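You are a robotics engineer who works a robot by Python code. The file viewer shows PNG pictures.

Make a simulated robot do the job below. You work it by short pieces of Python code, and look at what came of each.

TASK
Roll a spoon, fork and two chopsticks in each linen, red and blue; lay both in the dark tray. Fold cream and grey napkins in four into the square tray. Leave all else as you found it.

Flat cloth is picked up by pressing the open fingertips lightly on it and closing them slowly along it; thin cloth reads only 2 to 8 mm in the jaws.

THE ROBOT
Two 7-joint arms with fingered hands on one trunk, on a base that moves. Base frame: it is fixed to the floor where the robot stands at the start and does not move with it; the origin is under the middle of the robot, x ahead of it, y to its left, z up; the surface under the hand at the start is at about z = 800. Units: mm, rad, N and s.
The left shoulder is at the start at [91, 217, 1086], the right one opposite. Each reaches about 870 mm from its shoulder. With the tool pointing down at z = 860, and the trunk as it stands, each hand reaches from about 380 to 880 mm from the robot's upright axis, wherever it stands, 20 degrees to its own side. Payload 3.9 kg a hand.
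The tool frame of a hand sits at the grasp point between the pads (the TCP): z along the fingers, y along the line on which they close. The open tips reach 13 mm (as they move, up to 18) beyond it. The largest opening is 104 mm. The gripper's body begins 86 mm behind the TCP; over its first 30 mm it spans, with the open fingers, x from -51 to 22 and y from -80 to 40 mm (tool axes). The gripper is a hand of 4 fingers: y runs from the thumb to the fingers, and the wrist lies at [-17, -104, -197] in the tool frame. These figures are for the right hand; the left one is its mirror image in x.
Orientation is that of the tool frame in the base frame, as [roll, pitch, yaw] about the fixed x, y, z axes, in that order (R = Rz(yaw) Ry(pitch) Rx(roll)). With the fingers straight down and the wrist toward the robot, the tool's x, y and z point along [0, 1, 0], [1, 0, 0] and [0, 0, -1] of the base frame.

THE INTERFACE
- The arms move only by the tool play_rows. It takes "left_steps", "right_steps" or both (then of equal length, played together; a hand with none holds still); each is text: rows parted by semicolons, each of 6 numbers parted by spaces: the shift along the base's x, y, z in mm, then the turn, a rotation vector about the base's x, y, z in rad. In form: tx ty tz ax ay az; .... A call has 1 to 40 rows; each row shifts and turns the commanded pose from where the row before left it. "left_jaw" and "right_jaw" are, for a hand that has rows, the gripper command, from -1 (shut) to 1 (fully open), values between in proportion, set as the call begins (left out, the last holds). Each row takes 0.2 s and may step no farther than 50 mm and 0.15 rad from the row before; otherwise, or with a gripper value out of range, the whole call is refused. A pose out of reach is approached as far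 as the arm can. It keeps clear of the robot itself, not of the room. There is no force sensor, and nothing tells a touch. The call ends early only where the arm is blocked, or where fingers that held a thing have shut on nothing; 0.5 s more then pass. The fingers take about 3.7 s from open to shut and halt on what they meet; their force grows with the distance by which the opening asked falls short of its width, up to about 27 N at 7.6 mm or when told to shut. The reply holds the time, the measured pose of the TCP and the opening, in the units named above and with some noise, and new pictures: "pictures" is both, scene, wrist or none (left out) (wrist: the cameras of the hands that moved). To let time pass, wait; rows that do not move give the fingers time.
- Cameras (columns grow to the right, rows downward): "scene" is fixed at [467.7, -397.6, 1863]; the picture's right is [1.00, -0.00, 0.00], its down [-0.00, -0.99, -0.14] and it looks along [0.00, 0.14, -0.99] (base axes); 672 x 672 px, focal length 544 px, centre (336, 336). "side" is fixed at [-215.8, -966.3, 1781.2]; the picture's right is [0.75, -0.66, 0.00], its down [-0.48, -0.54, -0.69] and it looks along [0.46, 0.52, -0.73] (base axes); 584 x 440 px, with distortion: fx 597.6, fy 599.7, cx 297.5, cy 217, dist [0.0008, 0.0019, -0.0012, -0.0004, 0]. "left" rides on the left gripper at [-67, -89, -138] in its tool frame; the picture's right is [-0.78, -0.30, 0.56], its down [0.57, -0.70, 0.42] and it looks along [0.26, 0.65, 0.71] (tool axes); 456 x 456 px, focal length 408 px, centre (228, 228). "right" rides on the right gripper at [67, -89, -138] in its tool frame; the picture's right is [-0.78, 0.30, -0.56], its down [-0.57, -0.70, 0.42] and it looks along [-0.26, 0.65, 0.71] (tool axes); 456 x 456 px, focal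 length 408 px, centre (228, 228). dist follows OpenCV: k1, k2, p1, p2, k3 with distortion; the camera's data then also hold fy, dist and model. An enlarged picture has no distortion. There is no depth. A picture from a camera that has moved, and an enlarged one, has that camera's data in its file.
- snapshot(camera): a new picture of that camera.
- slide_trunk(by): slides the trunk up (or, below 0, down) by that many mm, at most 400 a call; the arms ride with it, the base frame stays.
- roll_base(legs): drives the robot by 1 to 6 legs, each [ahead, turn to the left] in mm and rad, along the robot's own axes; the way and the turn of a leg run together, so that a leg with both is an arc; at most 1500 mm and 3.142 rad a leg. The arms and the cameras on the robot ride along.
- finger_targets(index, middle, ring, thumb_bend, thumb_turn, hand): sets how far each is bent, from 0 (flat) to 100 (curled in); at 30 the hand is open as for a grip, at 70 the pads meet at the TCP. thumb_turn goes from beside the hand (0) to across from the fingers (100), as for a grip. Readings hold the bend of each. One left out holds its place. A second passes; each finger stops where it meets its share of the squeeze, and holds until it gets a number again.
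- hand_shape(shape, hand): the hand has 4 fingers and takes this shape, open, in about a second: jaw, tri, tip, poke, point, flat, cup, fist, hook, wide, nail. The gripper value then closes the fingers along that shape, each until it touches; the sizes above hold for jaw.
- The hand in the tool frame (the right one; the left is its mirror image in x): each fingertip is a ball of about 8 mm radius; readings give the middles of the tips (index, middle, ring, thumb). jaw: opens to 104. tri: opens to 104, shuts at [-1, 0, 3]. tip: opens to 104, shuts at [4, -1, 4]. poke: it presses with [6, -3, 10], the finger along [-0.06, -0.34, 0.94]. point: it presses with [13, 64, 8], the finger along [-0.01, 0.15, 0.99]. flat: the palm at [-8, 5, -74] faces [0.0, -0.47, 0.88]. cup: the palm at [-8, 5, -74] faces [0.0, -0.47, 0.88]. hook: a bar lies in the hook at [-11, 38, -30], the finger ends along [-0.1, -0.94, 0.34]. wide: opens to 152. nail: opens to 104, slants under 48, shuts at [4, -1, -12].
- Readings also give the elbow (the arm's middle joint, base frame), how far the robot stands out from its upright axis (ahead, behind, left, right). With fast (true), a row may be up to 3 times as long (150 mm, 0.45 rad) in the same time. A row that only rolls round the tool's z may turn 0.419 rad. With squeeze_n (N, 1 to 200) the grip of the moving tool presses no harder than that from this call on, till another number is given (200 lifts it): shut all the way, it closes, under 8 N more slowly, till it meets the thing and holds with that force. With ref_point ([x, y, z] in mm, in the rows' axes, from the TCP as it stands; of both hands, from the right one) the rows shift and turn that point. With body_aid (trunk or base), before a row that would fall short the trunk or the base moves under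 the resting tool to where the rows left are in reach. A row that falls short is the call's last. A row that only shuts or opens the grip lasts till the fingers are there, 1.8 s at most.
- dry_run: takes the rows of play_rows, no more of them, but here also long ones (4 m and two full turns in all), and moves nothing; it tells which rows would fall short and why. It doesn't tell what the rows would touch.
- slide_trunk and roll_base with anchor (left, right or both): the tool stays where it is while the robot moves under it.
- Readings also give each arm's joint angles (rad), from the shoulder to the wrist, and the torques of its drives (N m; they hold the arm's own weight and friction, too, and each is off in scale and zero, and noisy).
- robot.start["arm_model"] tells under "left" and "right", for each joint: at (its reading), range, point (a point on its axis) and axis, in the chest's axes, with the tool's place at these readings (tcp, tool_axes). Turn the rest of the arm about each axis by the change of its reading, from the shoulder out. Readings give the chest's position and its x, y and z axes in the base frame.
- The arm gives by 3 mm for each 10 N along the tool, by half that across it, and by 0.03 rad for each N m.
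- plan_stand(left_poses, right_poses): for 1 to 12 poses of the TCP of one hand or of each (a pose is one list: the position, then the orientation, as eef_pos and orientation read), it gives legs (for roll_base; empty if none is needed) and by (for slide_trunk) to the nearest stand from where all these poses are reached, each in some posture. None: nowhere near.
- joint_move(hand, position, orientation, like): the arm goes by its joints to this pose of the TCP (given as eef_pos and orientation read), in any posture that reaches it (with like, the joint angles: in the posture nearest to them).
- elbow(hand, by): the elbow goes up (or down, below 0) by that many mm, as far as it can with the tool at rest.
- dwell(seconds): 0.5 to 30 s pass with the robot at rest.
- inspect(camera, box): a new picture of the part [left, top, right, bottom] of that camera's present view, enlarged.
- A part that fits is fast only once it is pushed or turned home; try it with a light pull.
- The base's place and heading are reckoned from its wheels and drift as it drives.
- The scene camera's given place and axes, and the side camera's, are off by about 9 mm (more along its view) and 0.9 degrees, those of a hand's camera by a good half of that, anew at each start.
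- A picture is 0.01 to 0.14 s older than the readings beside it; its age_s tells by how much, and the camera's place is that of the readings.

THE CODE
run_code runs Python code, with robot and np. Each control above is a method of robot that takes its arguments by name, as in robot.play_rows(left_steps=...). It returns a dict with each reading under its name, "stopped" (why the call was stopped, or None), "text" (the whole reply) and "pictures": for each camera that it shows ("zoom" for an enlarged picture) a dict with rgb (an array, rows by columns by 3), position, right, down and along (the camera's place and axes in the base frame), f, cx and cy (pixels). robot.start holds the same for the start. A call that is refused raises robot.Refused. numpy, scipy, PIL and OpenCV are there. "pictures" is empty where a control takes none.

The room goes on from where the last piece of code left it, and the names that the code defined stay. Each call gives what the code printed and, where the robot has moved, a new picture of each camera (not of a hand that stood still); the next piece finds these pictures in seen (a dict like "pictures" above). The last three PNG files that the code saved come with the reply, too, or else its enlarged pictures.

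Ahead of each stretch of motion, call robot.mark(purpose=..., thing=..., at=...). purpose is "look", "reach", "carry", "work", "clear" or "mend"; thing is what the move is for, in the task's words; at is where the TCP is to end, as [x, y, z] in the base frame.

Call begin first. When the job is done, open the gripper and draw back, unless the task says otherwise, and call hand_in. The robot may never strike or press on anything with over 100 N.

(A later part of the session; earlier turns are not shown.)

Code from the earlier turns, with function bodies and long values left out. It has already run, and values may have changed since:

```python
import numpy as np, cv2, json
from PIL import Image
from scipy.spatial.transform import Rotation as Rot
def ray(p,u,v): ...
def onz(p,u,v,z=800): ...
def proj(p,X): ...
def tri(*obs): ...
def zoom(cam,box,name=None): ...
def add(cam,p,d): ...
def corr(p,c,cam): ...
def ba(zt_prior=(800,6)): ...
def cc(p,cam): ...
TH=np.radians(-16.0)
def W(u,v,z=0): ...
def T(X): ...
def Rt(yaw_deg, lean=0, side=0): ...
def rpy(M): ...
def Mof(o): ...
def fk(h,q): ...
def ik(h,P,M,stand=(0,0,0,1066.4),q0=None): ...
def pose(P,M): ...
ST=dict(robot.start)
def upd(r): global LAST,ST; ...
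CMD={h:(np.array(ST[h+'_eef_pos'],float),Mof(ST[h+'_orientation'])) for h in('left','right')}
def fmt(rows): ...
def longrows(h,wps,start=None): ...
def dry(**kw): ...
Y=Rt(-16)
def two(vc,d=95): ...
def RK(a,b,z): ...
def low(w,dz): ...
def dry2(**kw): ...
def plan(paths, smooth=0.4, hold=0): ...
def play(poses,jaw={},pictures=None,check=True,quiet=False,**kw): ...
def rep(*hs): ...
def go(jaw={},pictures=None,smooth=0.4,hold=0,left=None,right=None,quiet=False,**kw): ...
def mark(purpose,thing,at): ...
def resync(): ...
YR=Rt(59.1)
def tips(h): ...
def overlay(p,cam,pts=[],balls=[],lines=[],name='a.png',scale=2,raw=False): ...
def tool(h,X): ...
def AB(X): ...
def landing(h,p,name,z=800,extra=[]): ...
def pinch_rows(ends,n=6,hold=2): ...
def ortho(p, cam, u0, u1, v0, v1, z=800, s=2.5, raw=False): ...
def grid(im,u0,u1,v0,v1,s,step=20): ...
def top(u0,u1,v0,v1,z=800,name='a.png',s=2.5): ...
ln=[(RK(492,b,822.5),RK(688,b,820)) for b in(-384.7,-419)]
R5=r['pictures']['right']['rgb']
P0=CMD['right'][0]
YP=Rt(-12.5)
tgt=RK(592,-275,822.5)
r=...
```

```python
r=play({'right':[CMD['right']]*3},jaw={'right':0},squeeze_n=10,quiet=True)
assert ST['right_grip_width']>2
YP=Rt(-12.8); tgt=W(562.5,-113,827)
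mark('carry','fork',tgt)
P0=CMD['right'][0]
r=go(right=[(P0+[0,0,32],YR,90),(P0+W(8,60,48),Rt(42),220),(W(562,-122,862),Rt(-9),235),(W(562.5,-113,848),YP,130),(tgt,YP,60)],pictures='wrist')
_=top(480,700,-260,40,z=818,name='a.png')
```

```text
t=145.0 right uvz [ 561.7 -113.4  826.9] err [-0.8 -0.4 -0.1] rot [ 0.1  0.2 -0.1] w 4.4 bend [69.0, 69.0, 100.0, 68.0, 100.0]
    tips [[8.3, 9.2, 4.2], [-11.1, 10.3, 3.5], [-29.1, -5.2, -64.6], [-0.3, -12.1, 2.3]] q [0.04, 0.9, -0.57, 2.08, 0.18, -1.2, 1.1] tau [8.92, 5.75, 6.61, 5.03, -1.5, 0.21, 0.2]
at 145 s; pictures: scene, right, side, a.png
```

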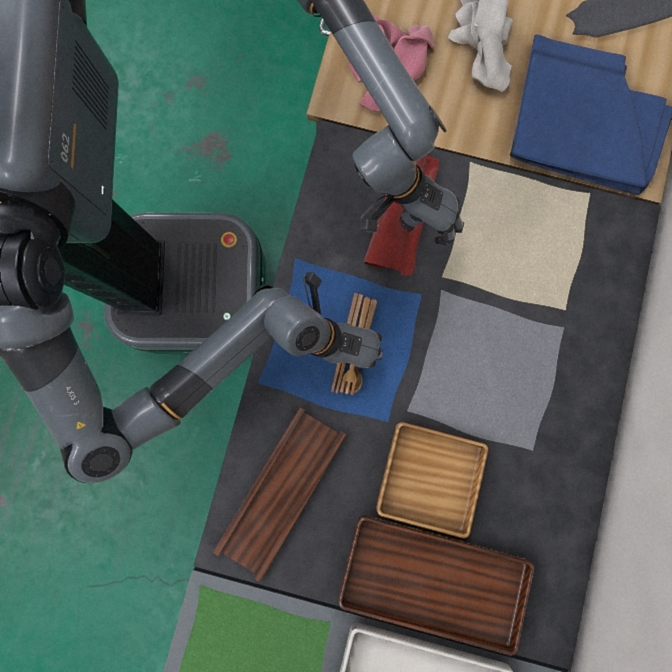

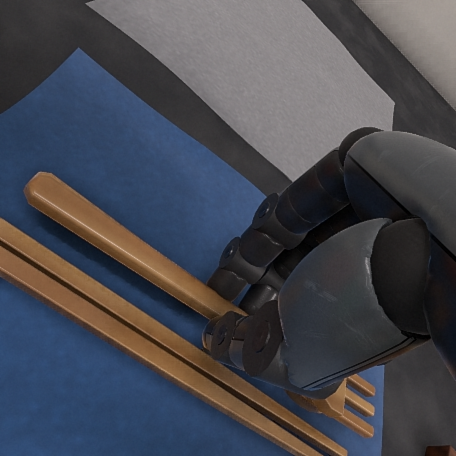

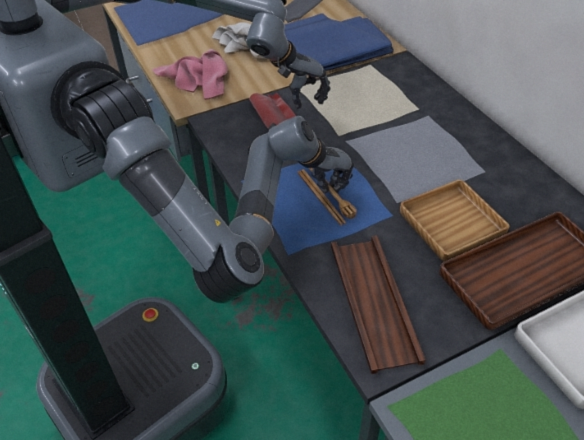

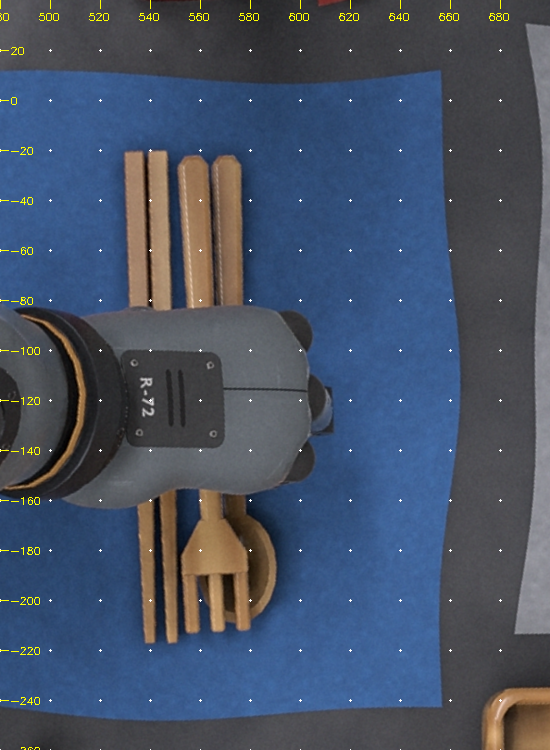

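```python
mark('clear','fork',W(562.5,-111,850))
r=play({'right':[(W(562.5,-111,826.5),YP)]*3},jaw={'right':20},quiet=True)
Y0=Rt(-16,-0.3)
mark('reach','blue linen',W(625,-213,836))
r=go(right=[(W(563,-111,852),YP,100),(W(618,-205,856),Y0,180),(W(625,-213,836),Y0,100)],
     left=[(W(622,95,895),Y,200),(W(624,-5,865),Y0,200),(W(625,-14,836),Y0,100)],jaw={'right':37,'left':37},pictures='wrist',hold=1)
landing('right',r['pictures']['right'],'a.png');landing('left',r['pictures']['left'],'b.png')
seq=[(625,811),(609,812),(595,843),(527,834),(515,856),(436,856),(428,811),(436,812),(460,860),(520,888),(575,890),(622,826),(636,858)]
dry2(right=[(W(u,-213,z),Y) for u,z in seq],left=[(W(u,-14,z),Y) for u,z in seq])
print(ST['right_elbow'])
```

```text
t=148.5 left uvz [625.8 -14.1 836.5] err [ 0.8 -0.1  0.5] rot [ 0.1 -0.3  0.1] w 37.6 bend [56.0, 55.0, 95.0, 55.0, 100.0]
    tips [[-8.6, 25.3, 3.5], [11.5, 26.5, 4.1], [29.5, -6.9, -54.2], [0.2, -26.2, 2.3]] q [1.32, 0.09, -1.35, 0.88, -2.33, 0.93, -2.14] tau [18.56, 2.34, 7.43, 2.21, 0.08, -0.5, 0.06]
t=148.5 right uvz [ 624.5 -214.4  836.7] err [-0.5 -1.4  0.7] rot [0.1 0.1 0.4] w 35.2 bend [56.0, 56.0, 95.0, 56.0, 100.0]
    tips [[8.6, 26.3, 3.5], [-11.1, 25.5, 4.2], [-29.7, -6.7, -54.8], [-0.8, -26.7, 2.7]] q [0.02, 1.03, -0.39, 1.93, 0.43, -1.04, 0.96] tau [8.97, 8.77, 8.06, 4.44, -1.32, 0.33, 0.18]
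right tips uvz [[650.701136554675, -205.60109849171488, 833.0352923619113], [650.0237406172488, -225.305178084326, 832.3208820092402], [597.7693636002991, -215.344190114105, 834.1752825128004]]
left tips uvz [[651.1526363939598, -22.69845504350374, 832.9678135211743], [652.3230049322452, -2.595568033628678, 832.4073036169015], [599.6405989399958, -13.975944145446327, 834.2159324957436]]
every row is in reach
[103.0, -465.1, 1059.0]
at 150 s; pictures: scene, right, left, side, a.png, b.png
```

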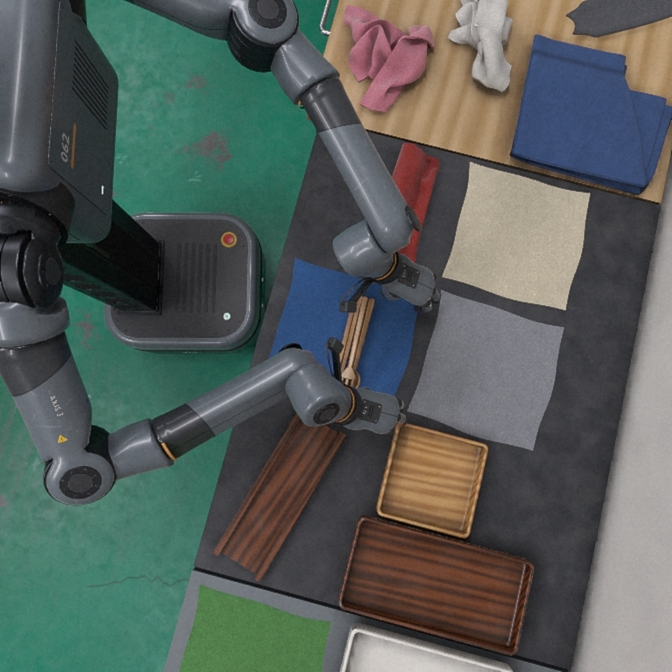

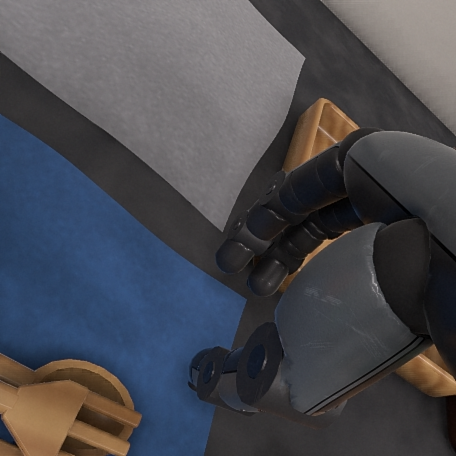

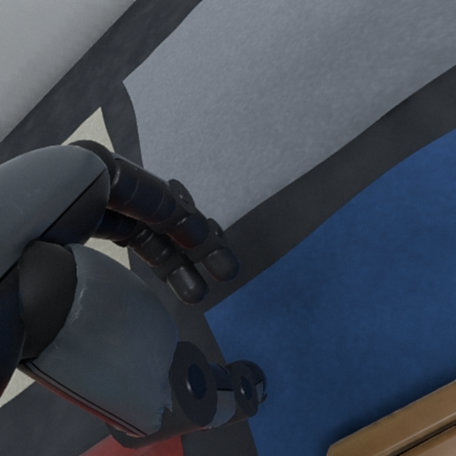

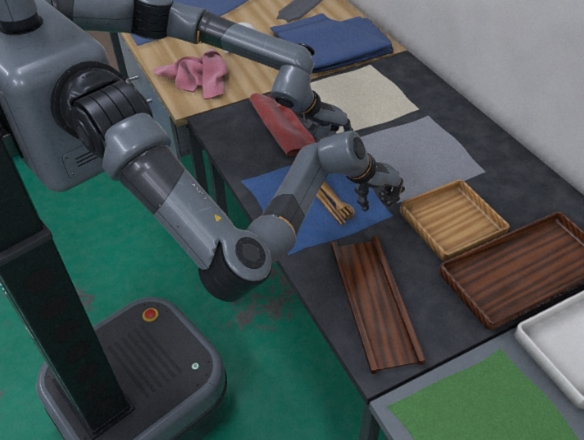

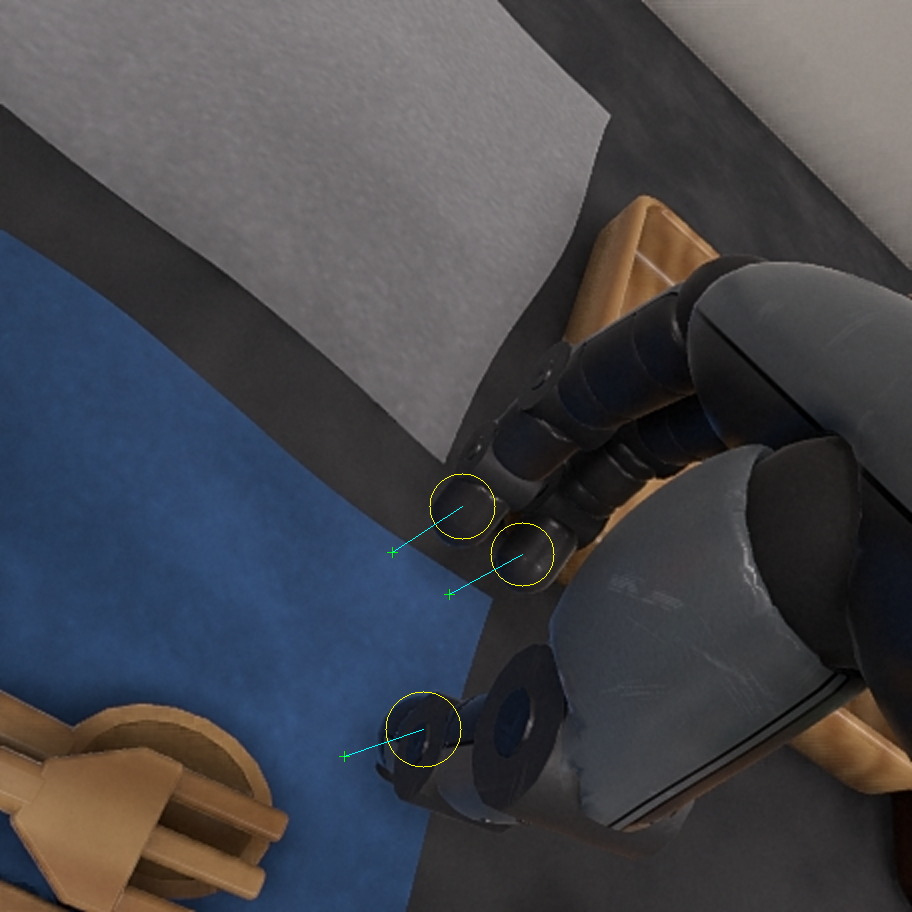

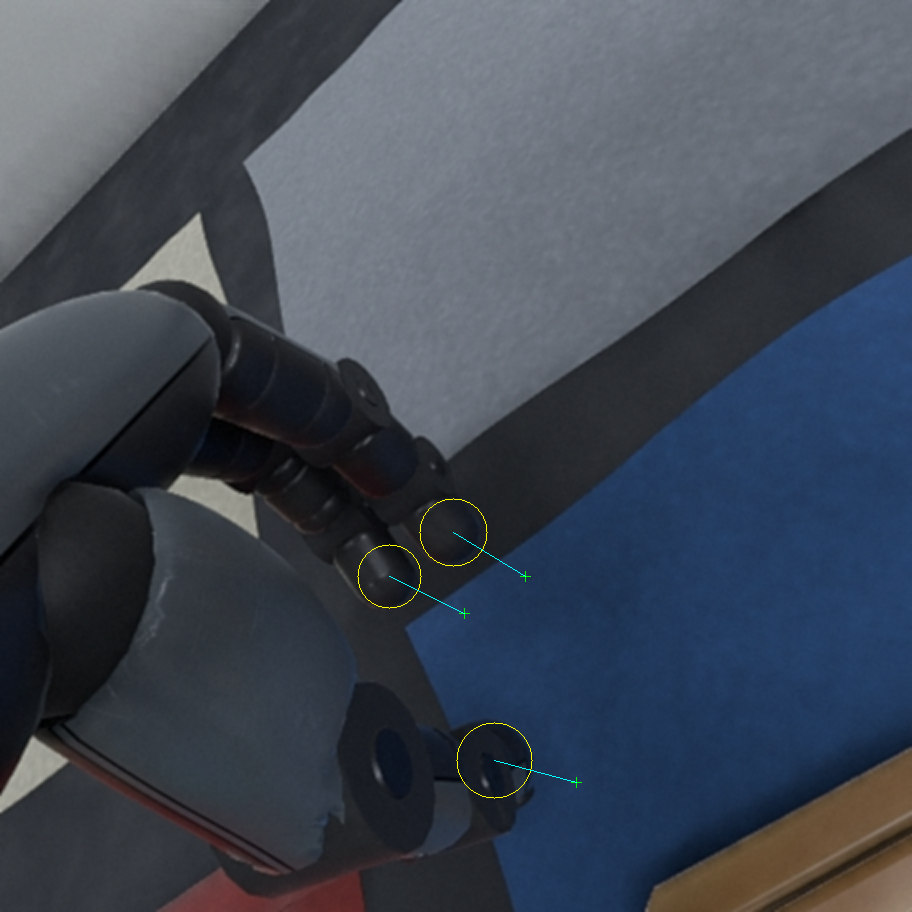

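```python
def touch(tg,want=2.0,z0=811.0):
    # tg {hand:(u,v,M)}: go down until the arm gives by about `want` mm
    go(**{h:[(W(u,v,z0+9),M,70),(W(u,v,z0),M,25)] for h,(u,v,M) in tg.items()},quiet=True)
    for i in range(3):
        e={h:ST[h+'_eef_pos'][2]-CMD[h][0][2] for h in tg}; print('give',{h:round(x,1) for h,x in e.items()},{h:round(CMD[h][0][2],1) for h in tg})
        if min(e.values())>=want-0.5: break
        play({h:[(CMD[h][0]-[0,0,(min(2.0,want+0.5-e[h]) if e[h]<want-0.5 else 0)],CMD[h][1])] for h in tg},check=False,quiet=True)
mark('reach','blue linen',W(624.5,-209.5,811))
touch({'right':(624.5,-209.5,Y0),'left':(626,-11,Y0)})
mark('work','blue linen',W(592,-209.5,844))
r=play(pinch_rows({'right':W(-16,0,0.5),'left':W(-16,0,0.5)},n=6,hold=1),jaw={'right':0,'left':0},squeeze_n=20,check=False)
pts=[(607,828,60),(592,844,70)]
r=go(right=[(W(u,-209.5,z),Y,s) for u,z,s in pts],left=[(W(u+1,-11,z),Y,s) for u,z,s in pts],pictures='wrist',squeeze_n=10,check=False)
z2=zoom('side',[280,130,400,220],'c.png')
_=top(480,700,-260,40,z=815,name='a.png')
```

```text
give {'right': np.float64(0.6), 'left': np.float64(2.4)} {'right': np.float64(811.0), 'left': np.float64(811.0)}
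give {'right': np.float64(2.0), 'left': np.float64(2.9)} {'right': np.float64(809.1), 'left': np.float64(811.0)}
t=154.2 right uvz [ 607.2 -210.6  811.7] err [-1.3 -1.1  2.1] rot [0.1 0.  0.4] w 0.0 bend [69.0, 71.0, 96.0, 70.0, 100.0]
    tips [[6.9, 5.0, 5.3], [-11.0, 2.0, 3.1], [-29.8, -7.7, -54.8], [0.3, -9.1, 4.1]] q [-0.03, 1.0, -0.41, 1.92, 0.35, -1.0, 0.98] tau [6.67, 8.42, 6.84, 3.46, -0.94, -0.21, 0.04]
t=154.2 left uvz [609.8 -11.9 813.9] err [-0.2 -0.9  2.4] rot [-0.2  0.1  0.1] w 0.0 bend [69.0, 72.0, 96.0, 70.0, 100.0]
    tips [[-7.2, 4.8, 5.0], [11.4, 2.4, 3.2], [29.7, -7.3, -54.7], [0.2, -10.3, 3.5]] q [1.28, 0.1, -1.4, 0.92, -2.36, 0.92, -2.08] tau [16.61, 2.15, 6.23, 1.01, -0.09, -0.2, -0.04]
t=156.1 left uvz [593.3 -11.  844.3] err [0.3 0.  0.3] rot [0.1 0.  0.2] w 0.0 bend [69.0, 72.0, 100.0, 70.0, 100.0]
    tips [[-7.5, 2.9, 3.8], [11.0, 0.6, 2.6], [30.1, -3.7, -64.8], [0.1, -11.7, 3.5]] q [1.33, 0.19, -1.4, 1.11, -2.36, 1.01, -2.01] tau [17.62, 2.28, 8.73, 1.18, 0.01, -0.45, -0.06]
t=156.1 right uvz [ 591.1 -210.4  844.5] err [-0.9 -0.9  0.5] rot [-0.1  0.2  0.1] w 0.0 bend [68.0, 71.0, 100.0, 70.0, 100.0]
    tips [[7.3, 4.3, 4.8], [-11.4, 1.9, 4.0], [-30.0, -5.3, -64.2], [0.3, -9.1, 4.1]] q [-0.09, 1.05, -0.34, 2.06, 0.37, -1.08, 1.0] tau [7.48, 9.49, 8.15, 4.04, -1.44, 0.2, 0.11]
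at 157 s; pictures: scene, right, left, side, c.png, a.png
```

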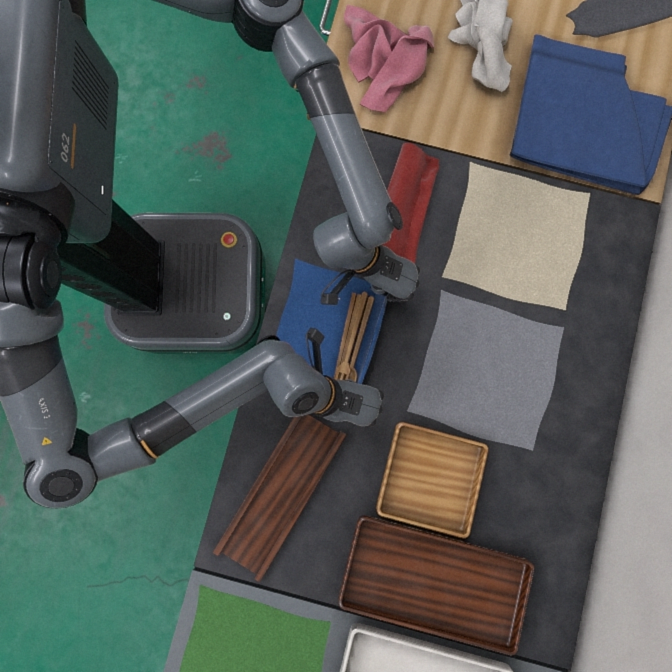

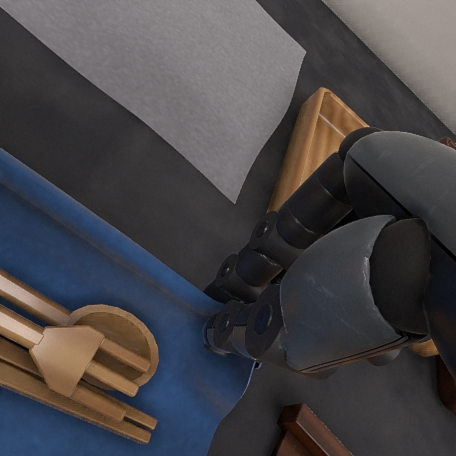

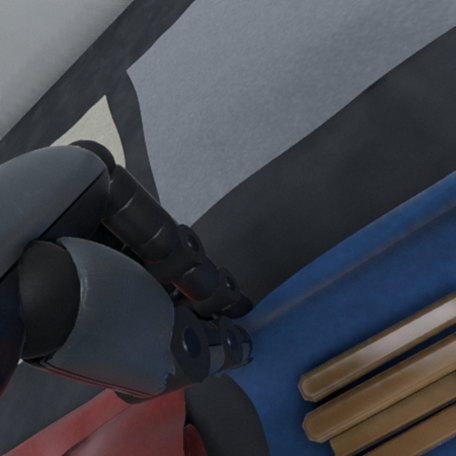

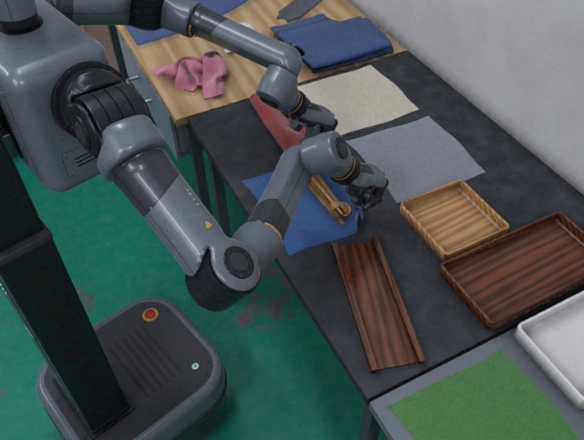

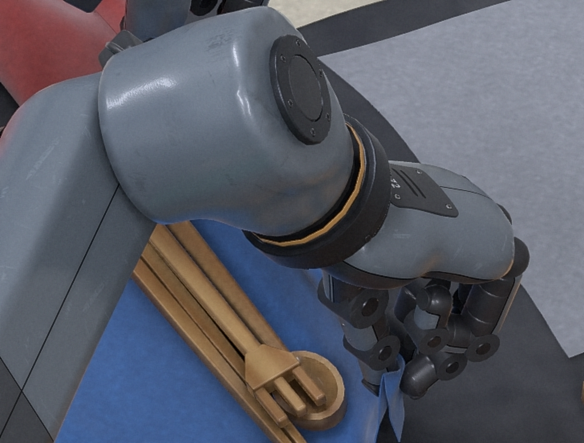

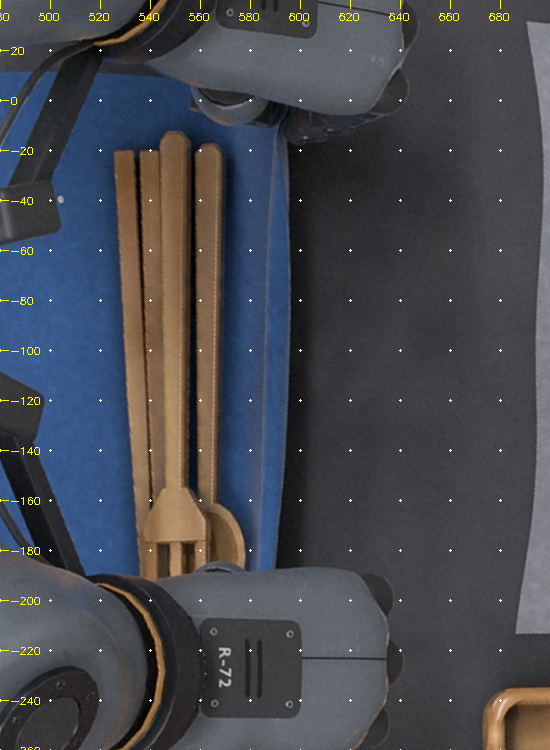

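```python
mark('work','blue linen',W(526,-209.5,834))
r=go(right=[(W(u,-209.5,z),Y,s) for u,z,s in[(568,848,70),(540,840,60),(526,834,50)]],left=[(W(u,-11,z),Y,s) for u,z,s in[(568,848,70),(540,838,60),(526,830,50)]],quiet=True)
mark('clear','blue linen',W(510,-209.5,856))
r=go(right=[(W(514,-209.5,837),Y,-0.8),(W(508,-209.5,856),Y,90)],left=[(W(514,-11,833),Y,-0.8),(W(508,-11,854),Y,90)],smooth=0.2,jaw={'left':40,'right':40},quiet=True)
mark('reach','blue linen',W(432,-209.5,836))
r=go(right=[(W(444,-209.5,856),Y0,180),(W(432,-209.5,836),Y0,100)],left=[(W(444,-11,856),Y0,180),(W(432,-11,836),Y0,100)],pictures='wrist')
_=top(360,680,-260,40,z=808,name='c.png')
landing('right',r['pictures']['right'],'a.png');landing('left',r['pictures']['left'],'b.png')
```

```text
t=162.9 left uvz [431.6 -11.5 836.2] err [-0.4 -0.5  0.2] rot [-0.1  0.   0.1] w 40.4 bend [54.0, 55.0, 95.0, 56.0, 100.0]
    tips [[-8.9, 27.8, 4.0], [10.8, 27.4, 4.4], [30.2, -7.5, -54.4], [0.4, -29.0, 3.7]] q [1.27, 0.38, -1.5, 1.76, -2.54, 1.3, -1.6] tau [14.95, 1.68, 9.53, 2.17, -0.1, -0.3, 0.02]
t=162.9 right uvz [ 430.4 -210.7  836.9] err [-1.6 -1.2  0.9] rot [ 0.1 -0.2 -0.1] w 38.4 bend [54.0, 55.0, 95.0, 55.0, 100.0]
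    tips [[8.9, 27.8, 4.3], [-11.1, 26.5, 3.5], [-30.1, -7.1, -54.4], [-0.5, -29.5, 2.7]] q [-0.68, 1.04, -0.24, 2.44, 0.01, -1.02, 1.17] tau [0.75, 4.89, 5.55, 6.05, -1.35, 0.34, 0.13]
right tips uvz [[458.1662061325643, -201.8791865251584, 832.5646318731449], [456.8366093110506, -221.87794999479354, 833.346700909617], [400.85438244004354, -211.19241501831482, 834.2464880119619]]
left tips uvz [[459.37443537846093, -20.351951253151128, 832.0623958950325], [458.943516072427, -0.6533928466466096, 831.6252400221251], [402.5635158300043, -11.133461518818091, 832.6614510484053]]
at 163 s; pictures: scene, right, left, side, c.png, a.png, b.png
```

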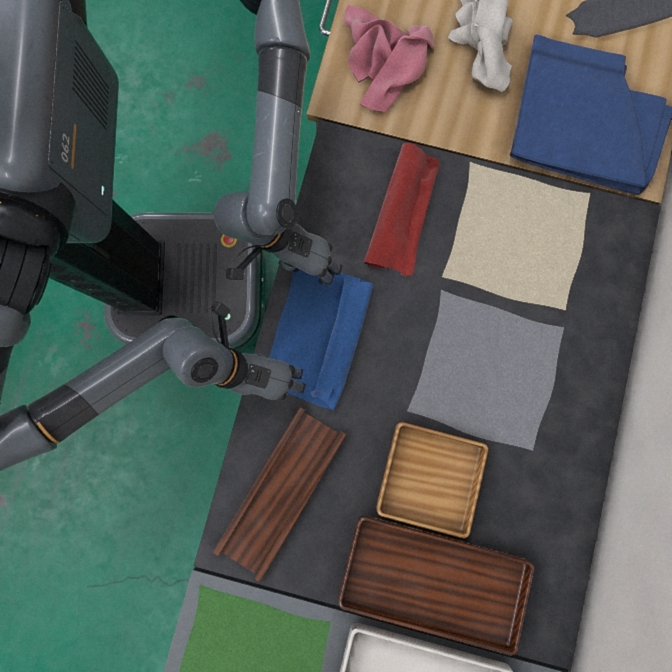

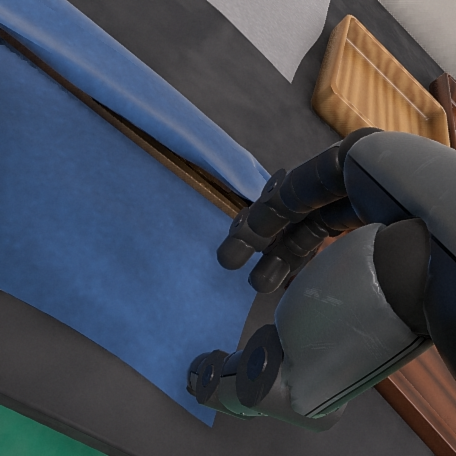

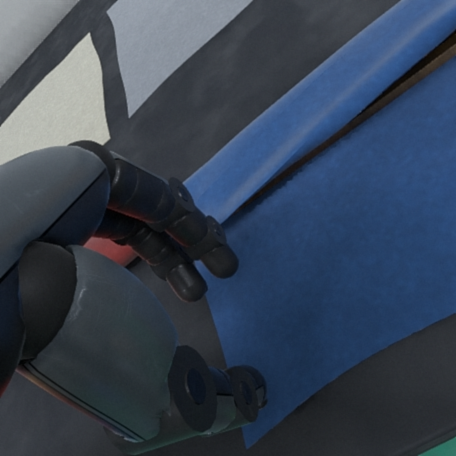

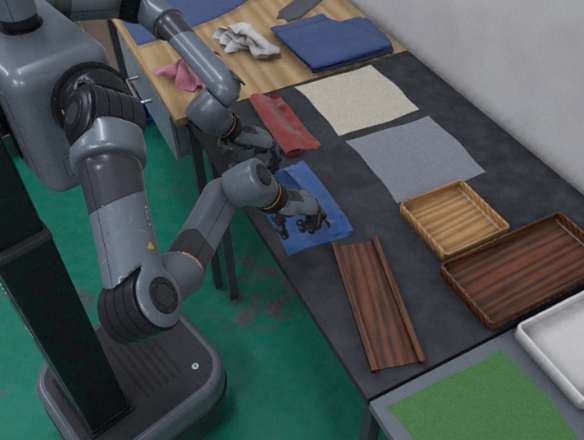

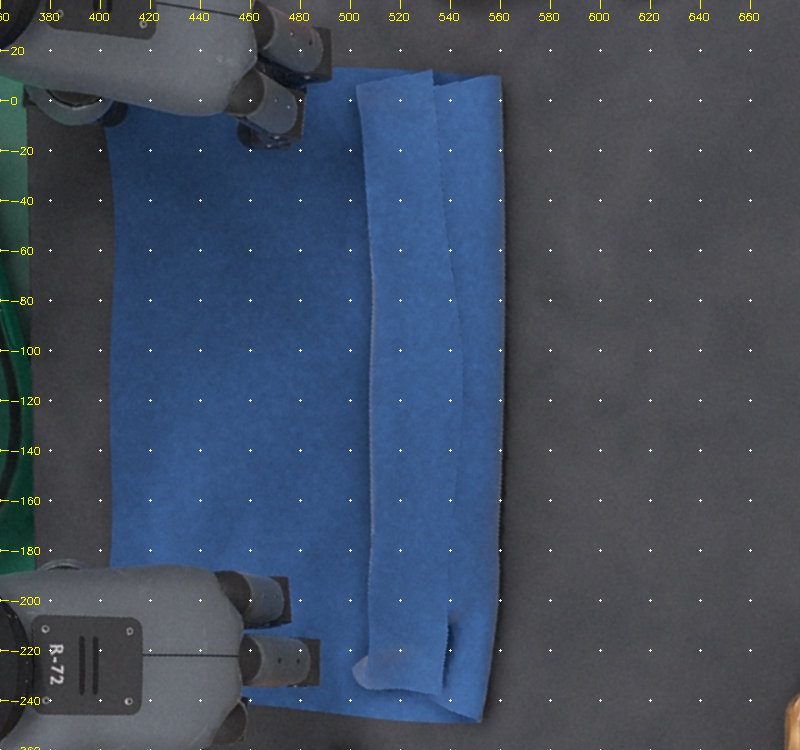

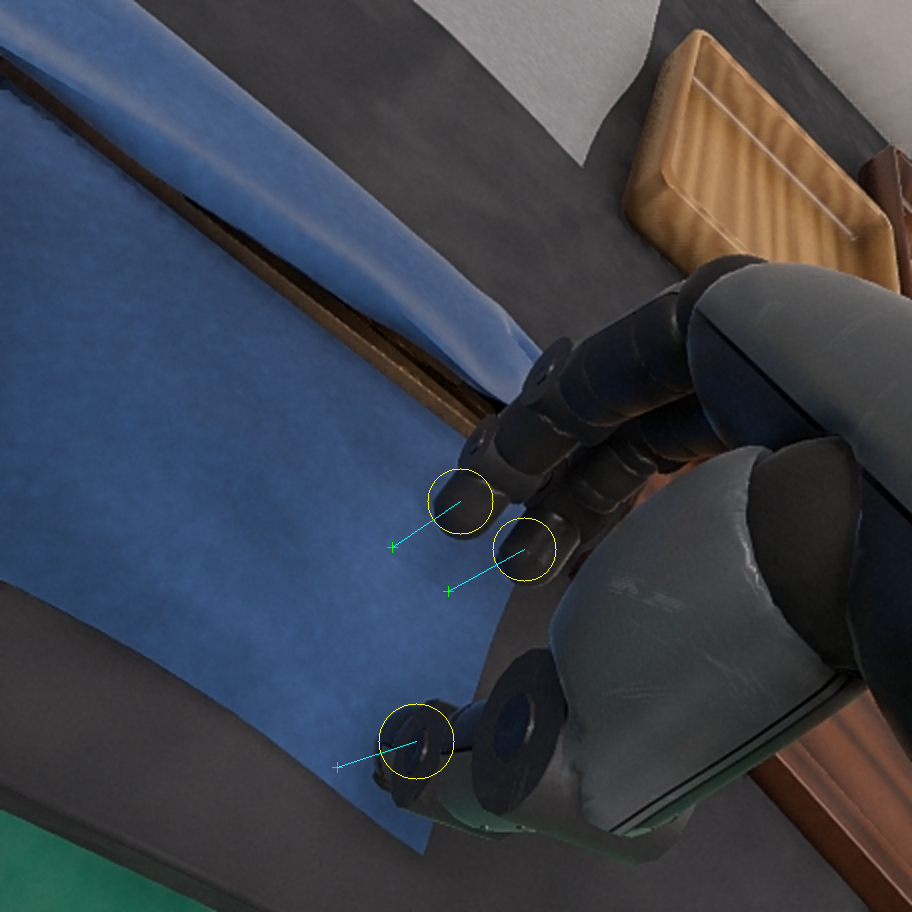

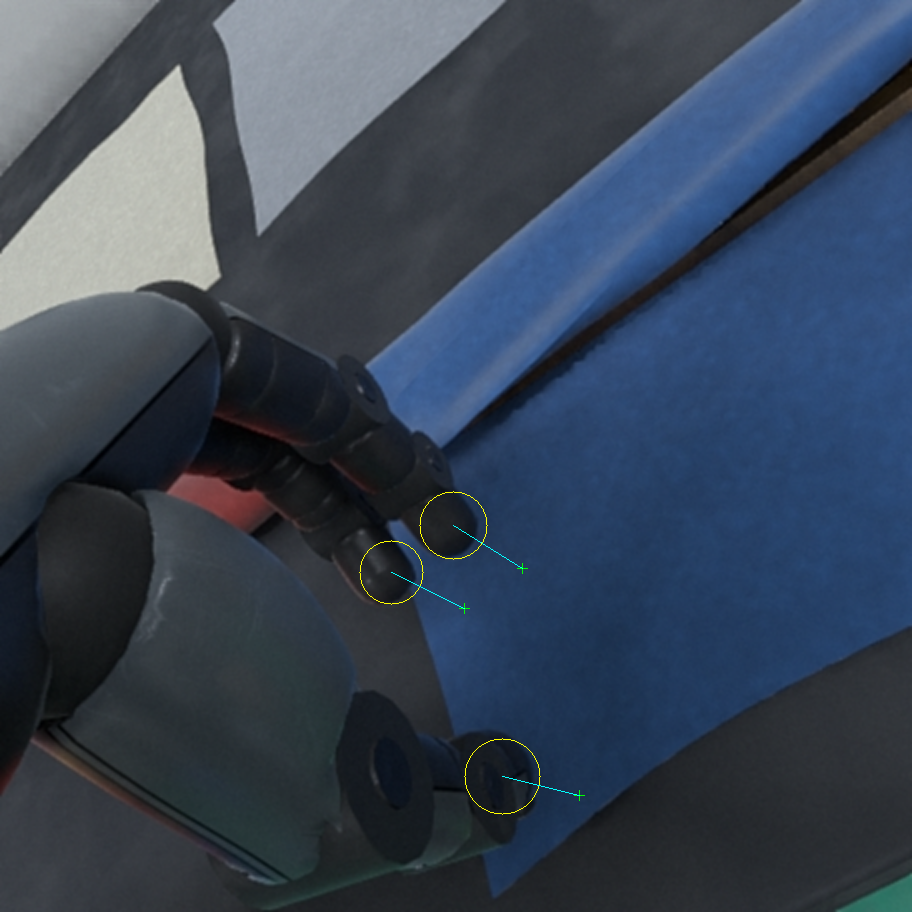

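```python
def touch(tg,want=2.0):
    go(**{h:[(W(u,v,z0+9),M,70),(W(u,v,z0),M,25)] for h,(u,v,z0,M) in tg.items()},quiet=True)
    for i in range(3):
        e={h:float(ST[h+'_eef_pos'][2]-CMD[h][0][2]) for h in tg}; print('give',{h:round(x,1) for h,x in e.items()},{h:round(float(CMD[h][0][2]),1) for h in tg})
        if min(e.values())>=want-0.5: break
        play({h:[(CMD[h][0]-[0,0,(min(2.0,want+0.5-e[h]) if e[h]<want-0.5 else 0)],CMD[h][1])] for h in tg},check=False,quiet=True)
Y1=Rt(-16,-0.5)
mark('reach','blue linen',W(433.5,-209.5,809.5))
touch({'right':(433.5,-209.5,809,Y1),'left':(433,-12,810.3,Y1)},want=2.2)
mark('work','blue linen',W(514,-209.5,872))
r=play(pinch_rows({'right':W(9,0,0.6),'left':W(9,0,0.6)},n=7,hold=1),jaw={'right':0,'left':0},squeeze_n=20,check=False,quiet=True)
pts=[(445,828,50),(462,850,80),(488,866,80),(514,872,70)]
r=go(right=[(W(u,-209.5,z),Y,s) for u,z,s in pts],left=[(W(u,-12,z),Y,s) for u,z,s in pts],pictures='wrist',squeeze_n=10)
z2=zoom('side',[240,130,380,260],'c.png')
_=top(420,680,-270,40,z=808,name='a.png')
```

```text
give {'right': 2.7, 'left': 1.7} {'right': 809.0, 'left': 810.3}
t=169.4 left uvz [513.8 -12.8 873.1] err [-0.2 -0.8  1.1] rot [ 0.1 -0.1  0.1] w 0.0 bend [70.0, 71.0, 100.0, 70.0, 100.0]
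    tips [[-6.7, 3.1, 4.6], [11.2, 1.8, 5.0], [29.9, -4.6, -63.6], [1.1, -9.7, 4.6]] q [1.33, 0.34, -1.41, 1.52, -2.42, 1.2, -1.8] tau [16.98, 3.08, 9.45, 1.6, -0.27, -0.09, 0.04]
t=169.4 right uvz [ 512.6 -210.8  873. ] err [-1.4 -1.3  1. ] rot [-0.   0.3  0. ] w 0.0 bend [69.0, 71.0, 100.0, 70.0, 100.0]
    tips [[7.9, 3.7, 3.4], [-11.4, 3.6, 4.4], [-30.2, -5.3, -65.1], [-0.5, -8.9, 4.1]] q [-0.38, 1.13, -0.2, 2.34, 0.31, -1.12, 1.1] tau [4.35, 7.85, 7.15, 3.91, -1.41, 0.16, 0.09]
at 170 s; pictures: scene, right, left, side, c.png, a.png
```

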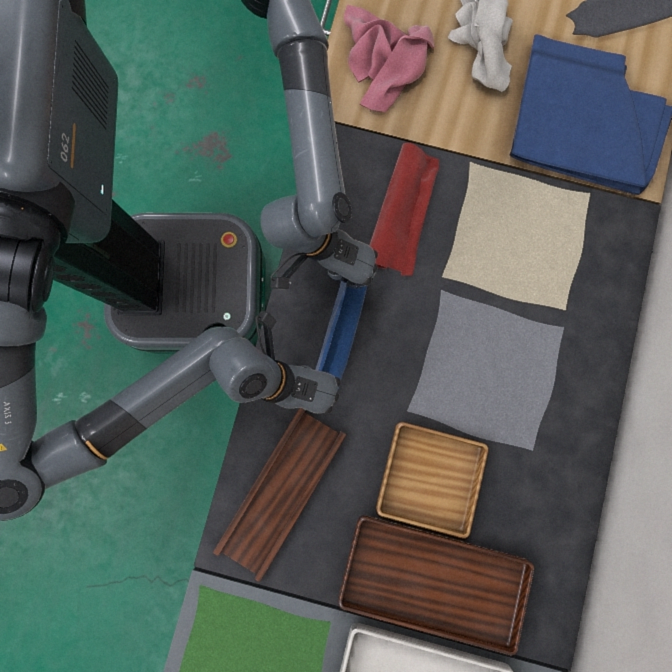

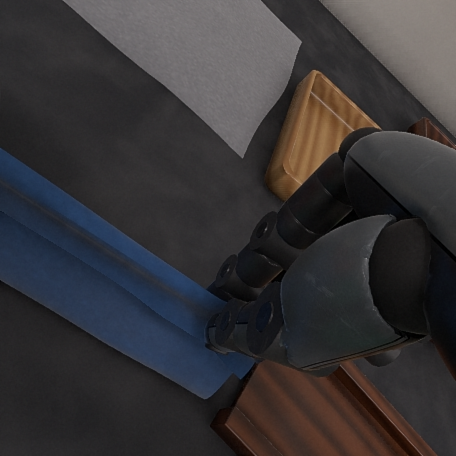

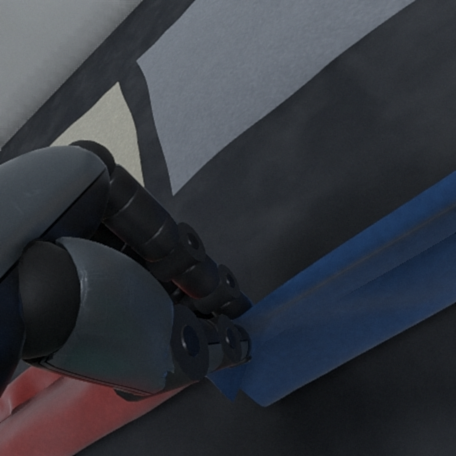

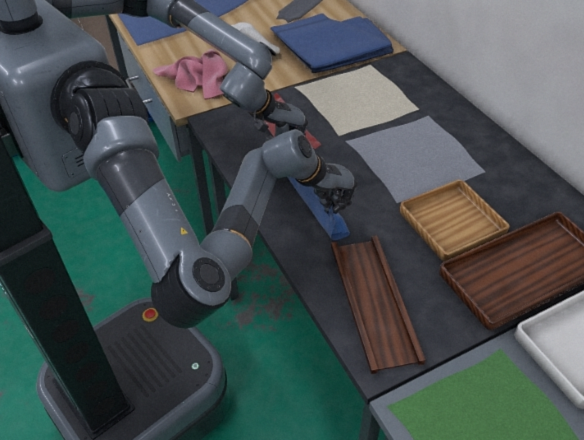

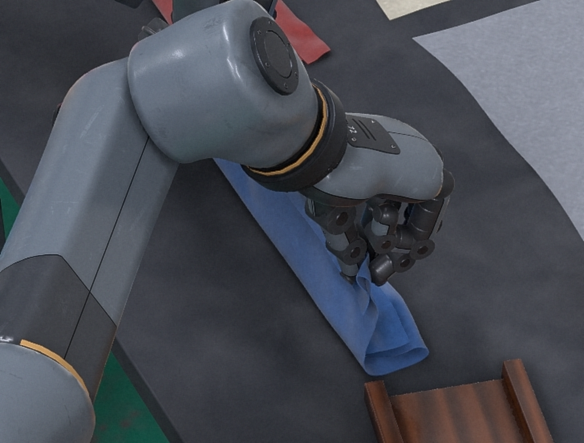

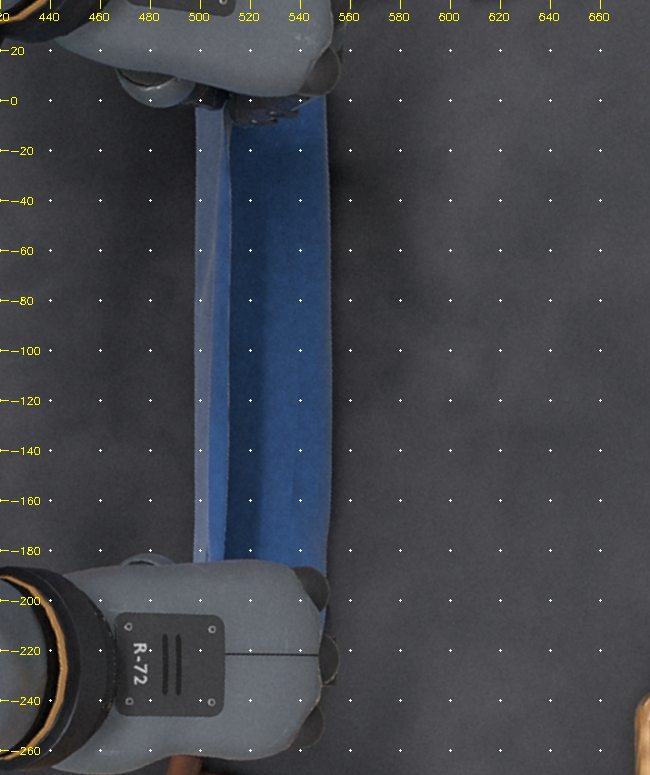

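```python
mark('work','blue linen',W(608,-209.5,827))
L_=[(532,887,50),(566,881,70),(593,858,70),(607,827,70)]
r=go(right=[(W(u,-209.5,z),Y,s) for u,z,s in L_],left=[(W(u,-12,z),Y,s) for u,z,s in L_],quiet=True)
mark('clear','blue linen',W(622,-209.5,865))
r=go(right=[(W(619,-209.5,824),Y,-0.9),(W(622,-209.5,865),Y,90)],left=[(W(619,-12,824),Y,-0.9),(W(622,-12,865),Y,90)],jaw={'left':27,'right':27},smooth=0.3,pictures='wrist')
z2=zoom('side',[270,130,400,260],'c.png')
_=top(420,700,-270,330,z=812,name='a.png',s=1.6)
```

```text
t=175.6 left uvz [621.6 -13.  865.4] err [-0.4 -1.   0.4] rot [ 0.2 -0.3  0.1] w 27.2 bend [59.0, 59.0, 95.0, 59.0, 100.0]
    tips [[-8.8, 22.3, 3.8], [11.0, 21.6, 3.7], [30.1, -7.0, -53.9], [0.2, -22.6, 2.4]] q [1.36, 0.14, -1.36, 0.98, -2.3, 0.99, -2.11] tau [18.68, 2.54, 7.78, 1.62, 0.07, -0.51, -0.02]
t=175.6 right uvz [ 619.8 -210.7  865.4] err [-2.2 -1.2  0.4] rot [-0.1  0.   0.1] w 26.4 bend [60.0, 60.0, 95.0, 60.0, 100.0]
    tips [[8.8, 20.3, 3.6], [-10.6, 21.2, 4.0], [-29.2, -6.8, -53.4], [0.2, -22.5, 2.7]] q [0.01, 1.08, -0.36, 2.0, 0.46, -1.09, 0.98] tau [9.42, 9.21, 8.42, 3.67, -1.18, 0.34, 0.06]
at 176 s; pictures: scene, right, left, side, c.png, a.png
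```

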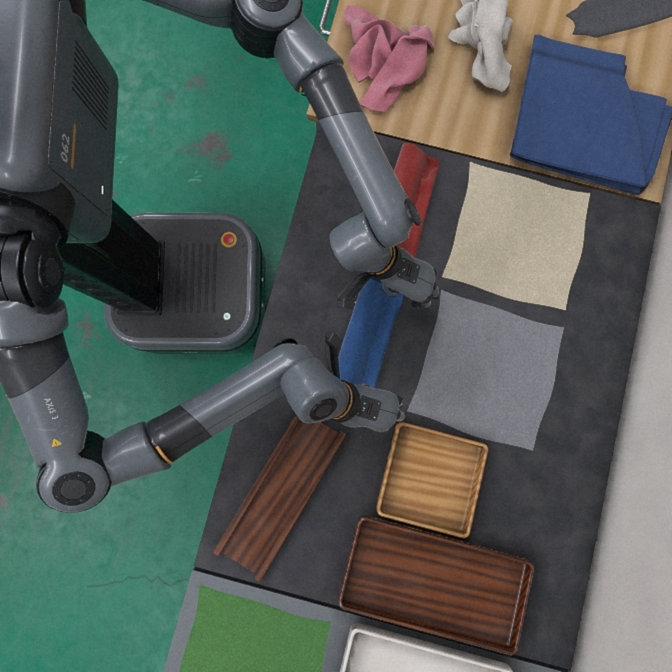

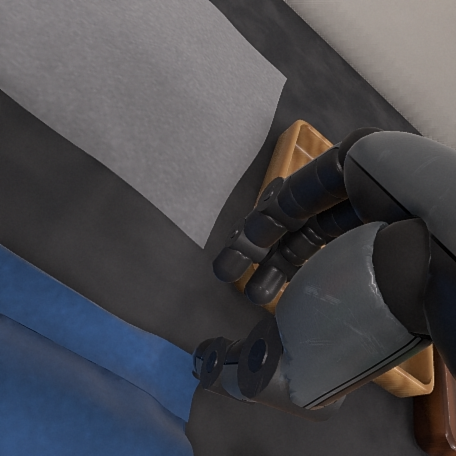

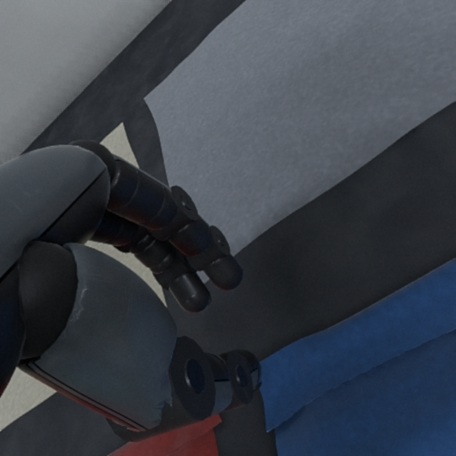

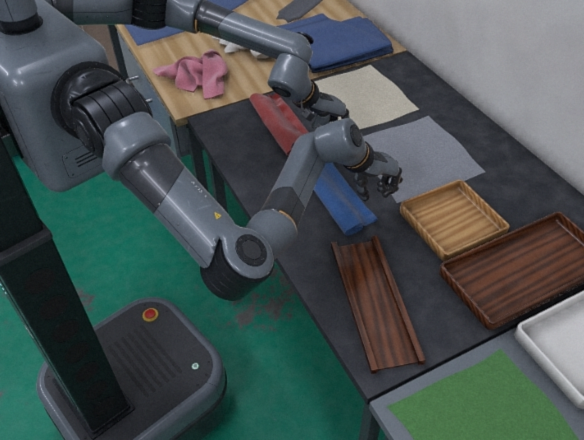

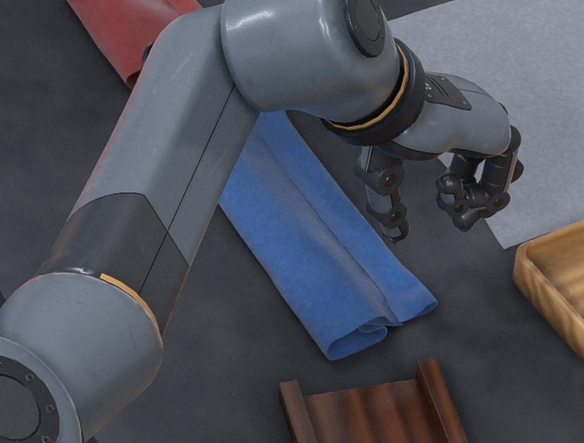

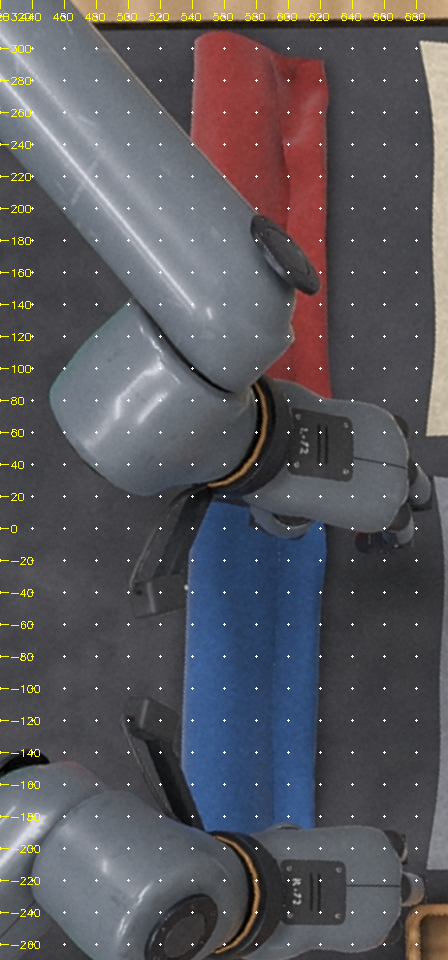

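```python
_=top(630,1010,-620,-200,z=828,name='a.png',s=2)
def emu(stand,paths,dz=0,verbose=True):
    # stand: (u,v,heading_deg rel. table) ; poses mapped into the frame of the robot as it stands now
    x0,y0,h0=ST['robot x, y, heading']
    Ps=W(stand[0],stand[1]); Rr=Rot.from_rotvec([0,0,h0-(TH+np.radians(stand[2]))]).as_matrix()
    a={h+'_steps':fmt(longrows(h,[(Rr@(np.array(P)-Ps)+[x0,y0,-dz],Rr@M) for P,M in w])) for h,w in paths.items()}
    t=robot.dry_run(**a)['text']; t=' | '.join(l for l in t.split('\n') if 'fingertips at' not in l)
    if verbose: print(stand,dz,t[:260])
    return 'every row' in t
def rel(stand,a,b,z,yaw=0):
    h=np.radians(stand[2]); return (W(stand[0]+a*np.cos(h)-b*np.sin(h),stand[1]+a*np.sin(h)+b*np.cos(h),z),Rt(-16+stand[2]+yaw))
for yaw in(75.4,-104.6):
  print('yaw',yaw); Yt=Rt(yaw); Yh=Rt((yaw-16)/2); sg=np.sign(yaw)
  for st in[(170,-70,0),(190,-120,0),(200,-170,0),(220,-200,0),(200,-170,10),(180,-170,-10),(200,-230,10)]:
    rp=[rel(st,560,-100,900),(W(700,-400,910),Yh),(W(822,-495-sg*55,890),Yt),(W(822,-495+sg*35,822),Yt),(W(822,-495-sg*35,822),Yt),(W(700,-400,900),Yh),(W(557,-125,870),Y),(W(557,-125,817),Y)]
    emu(st,{'right':rp,'left':[rel(st,560,330,950,10)]*len(rp)})
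```

```text
yaw 75.4
(170, -70, 0) 0 right hand would fall short: row 3, 4, 5, 6 (row 3: the arm is stretched; short by 44.0 mm and 0.192 rad; another posture of the arm reaches the last pose; with body_aid the robot looks for a place from which the rows are in reach)
(190, -120, 0) 0 right hand would fall short: row 3, 4, 5 (row 3: the arm is stretched; short by 11.0 mm and 0.052 rad; another posture of the arm reaches the last pose; with body_aid the robot looks for a place from which the rows are in reach)
(200, -170, 0) 0 every row is in reach
(220, -200, 0) 0 every row is in reach
(200, -170, 10) 0 every row is in reach
(180, -170, -10) 0 right hand would fall short: row 3, 4, 5 (row 3: the arm is stretched; short by 26.0 mm and 0.105 rad; another posture of the arm reaches the last pose; with body_aid the robot looks for a place from which the rows are in reach)
(200, -230, 10) 0 every row is in reach
yaw -104.6
(170, -70, 0) 0 every row is in reach
(190, -120, 0) 0 every row is in reach
(200, -170, 0) 0 every row is in reach
(220, -200, 0) 0 every row is in reach
(200, -170, 10) 0 every row is in reach
(180, -170, -10) 0 every row is in reach
(200, -230, 10) 0 every row is in reach
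at 176 s; pictures: scene, side, a.png
```

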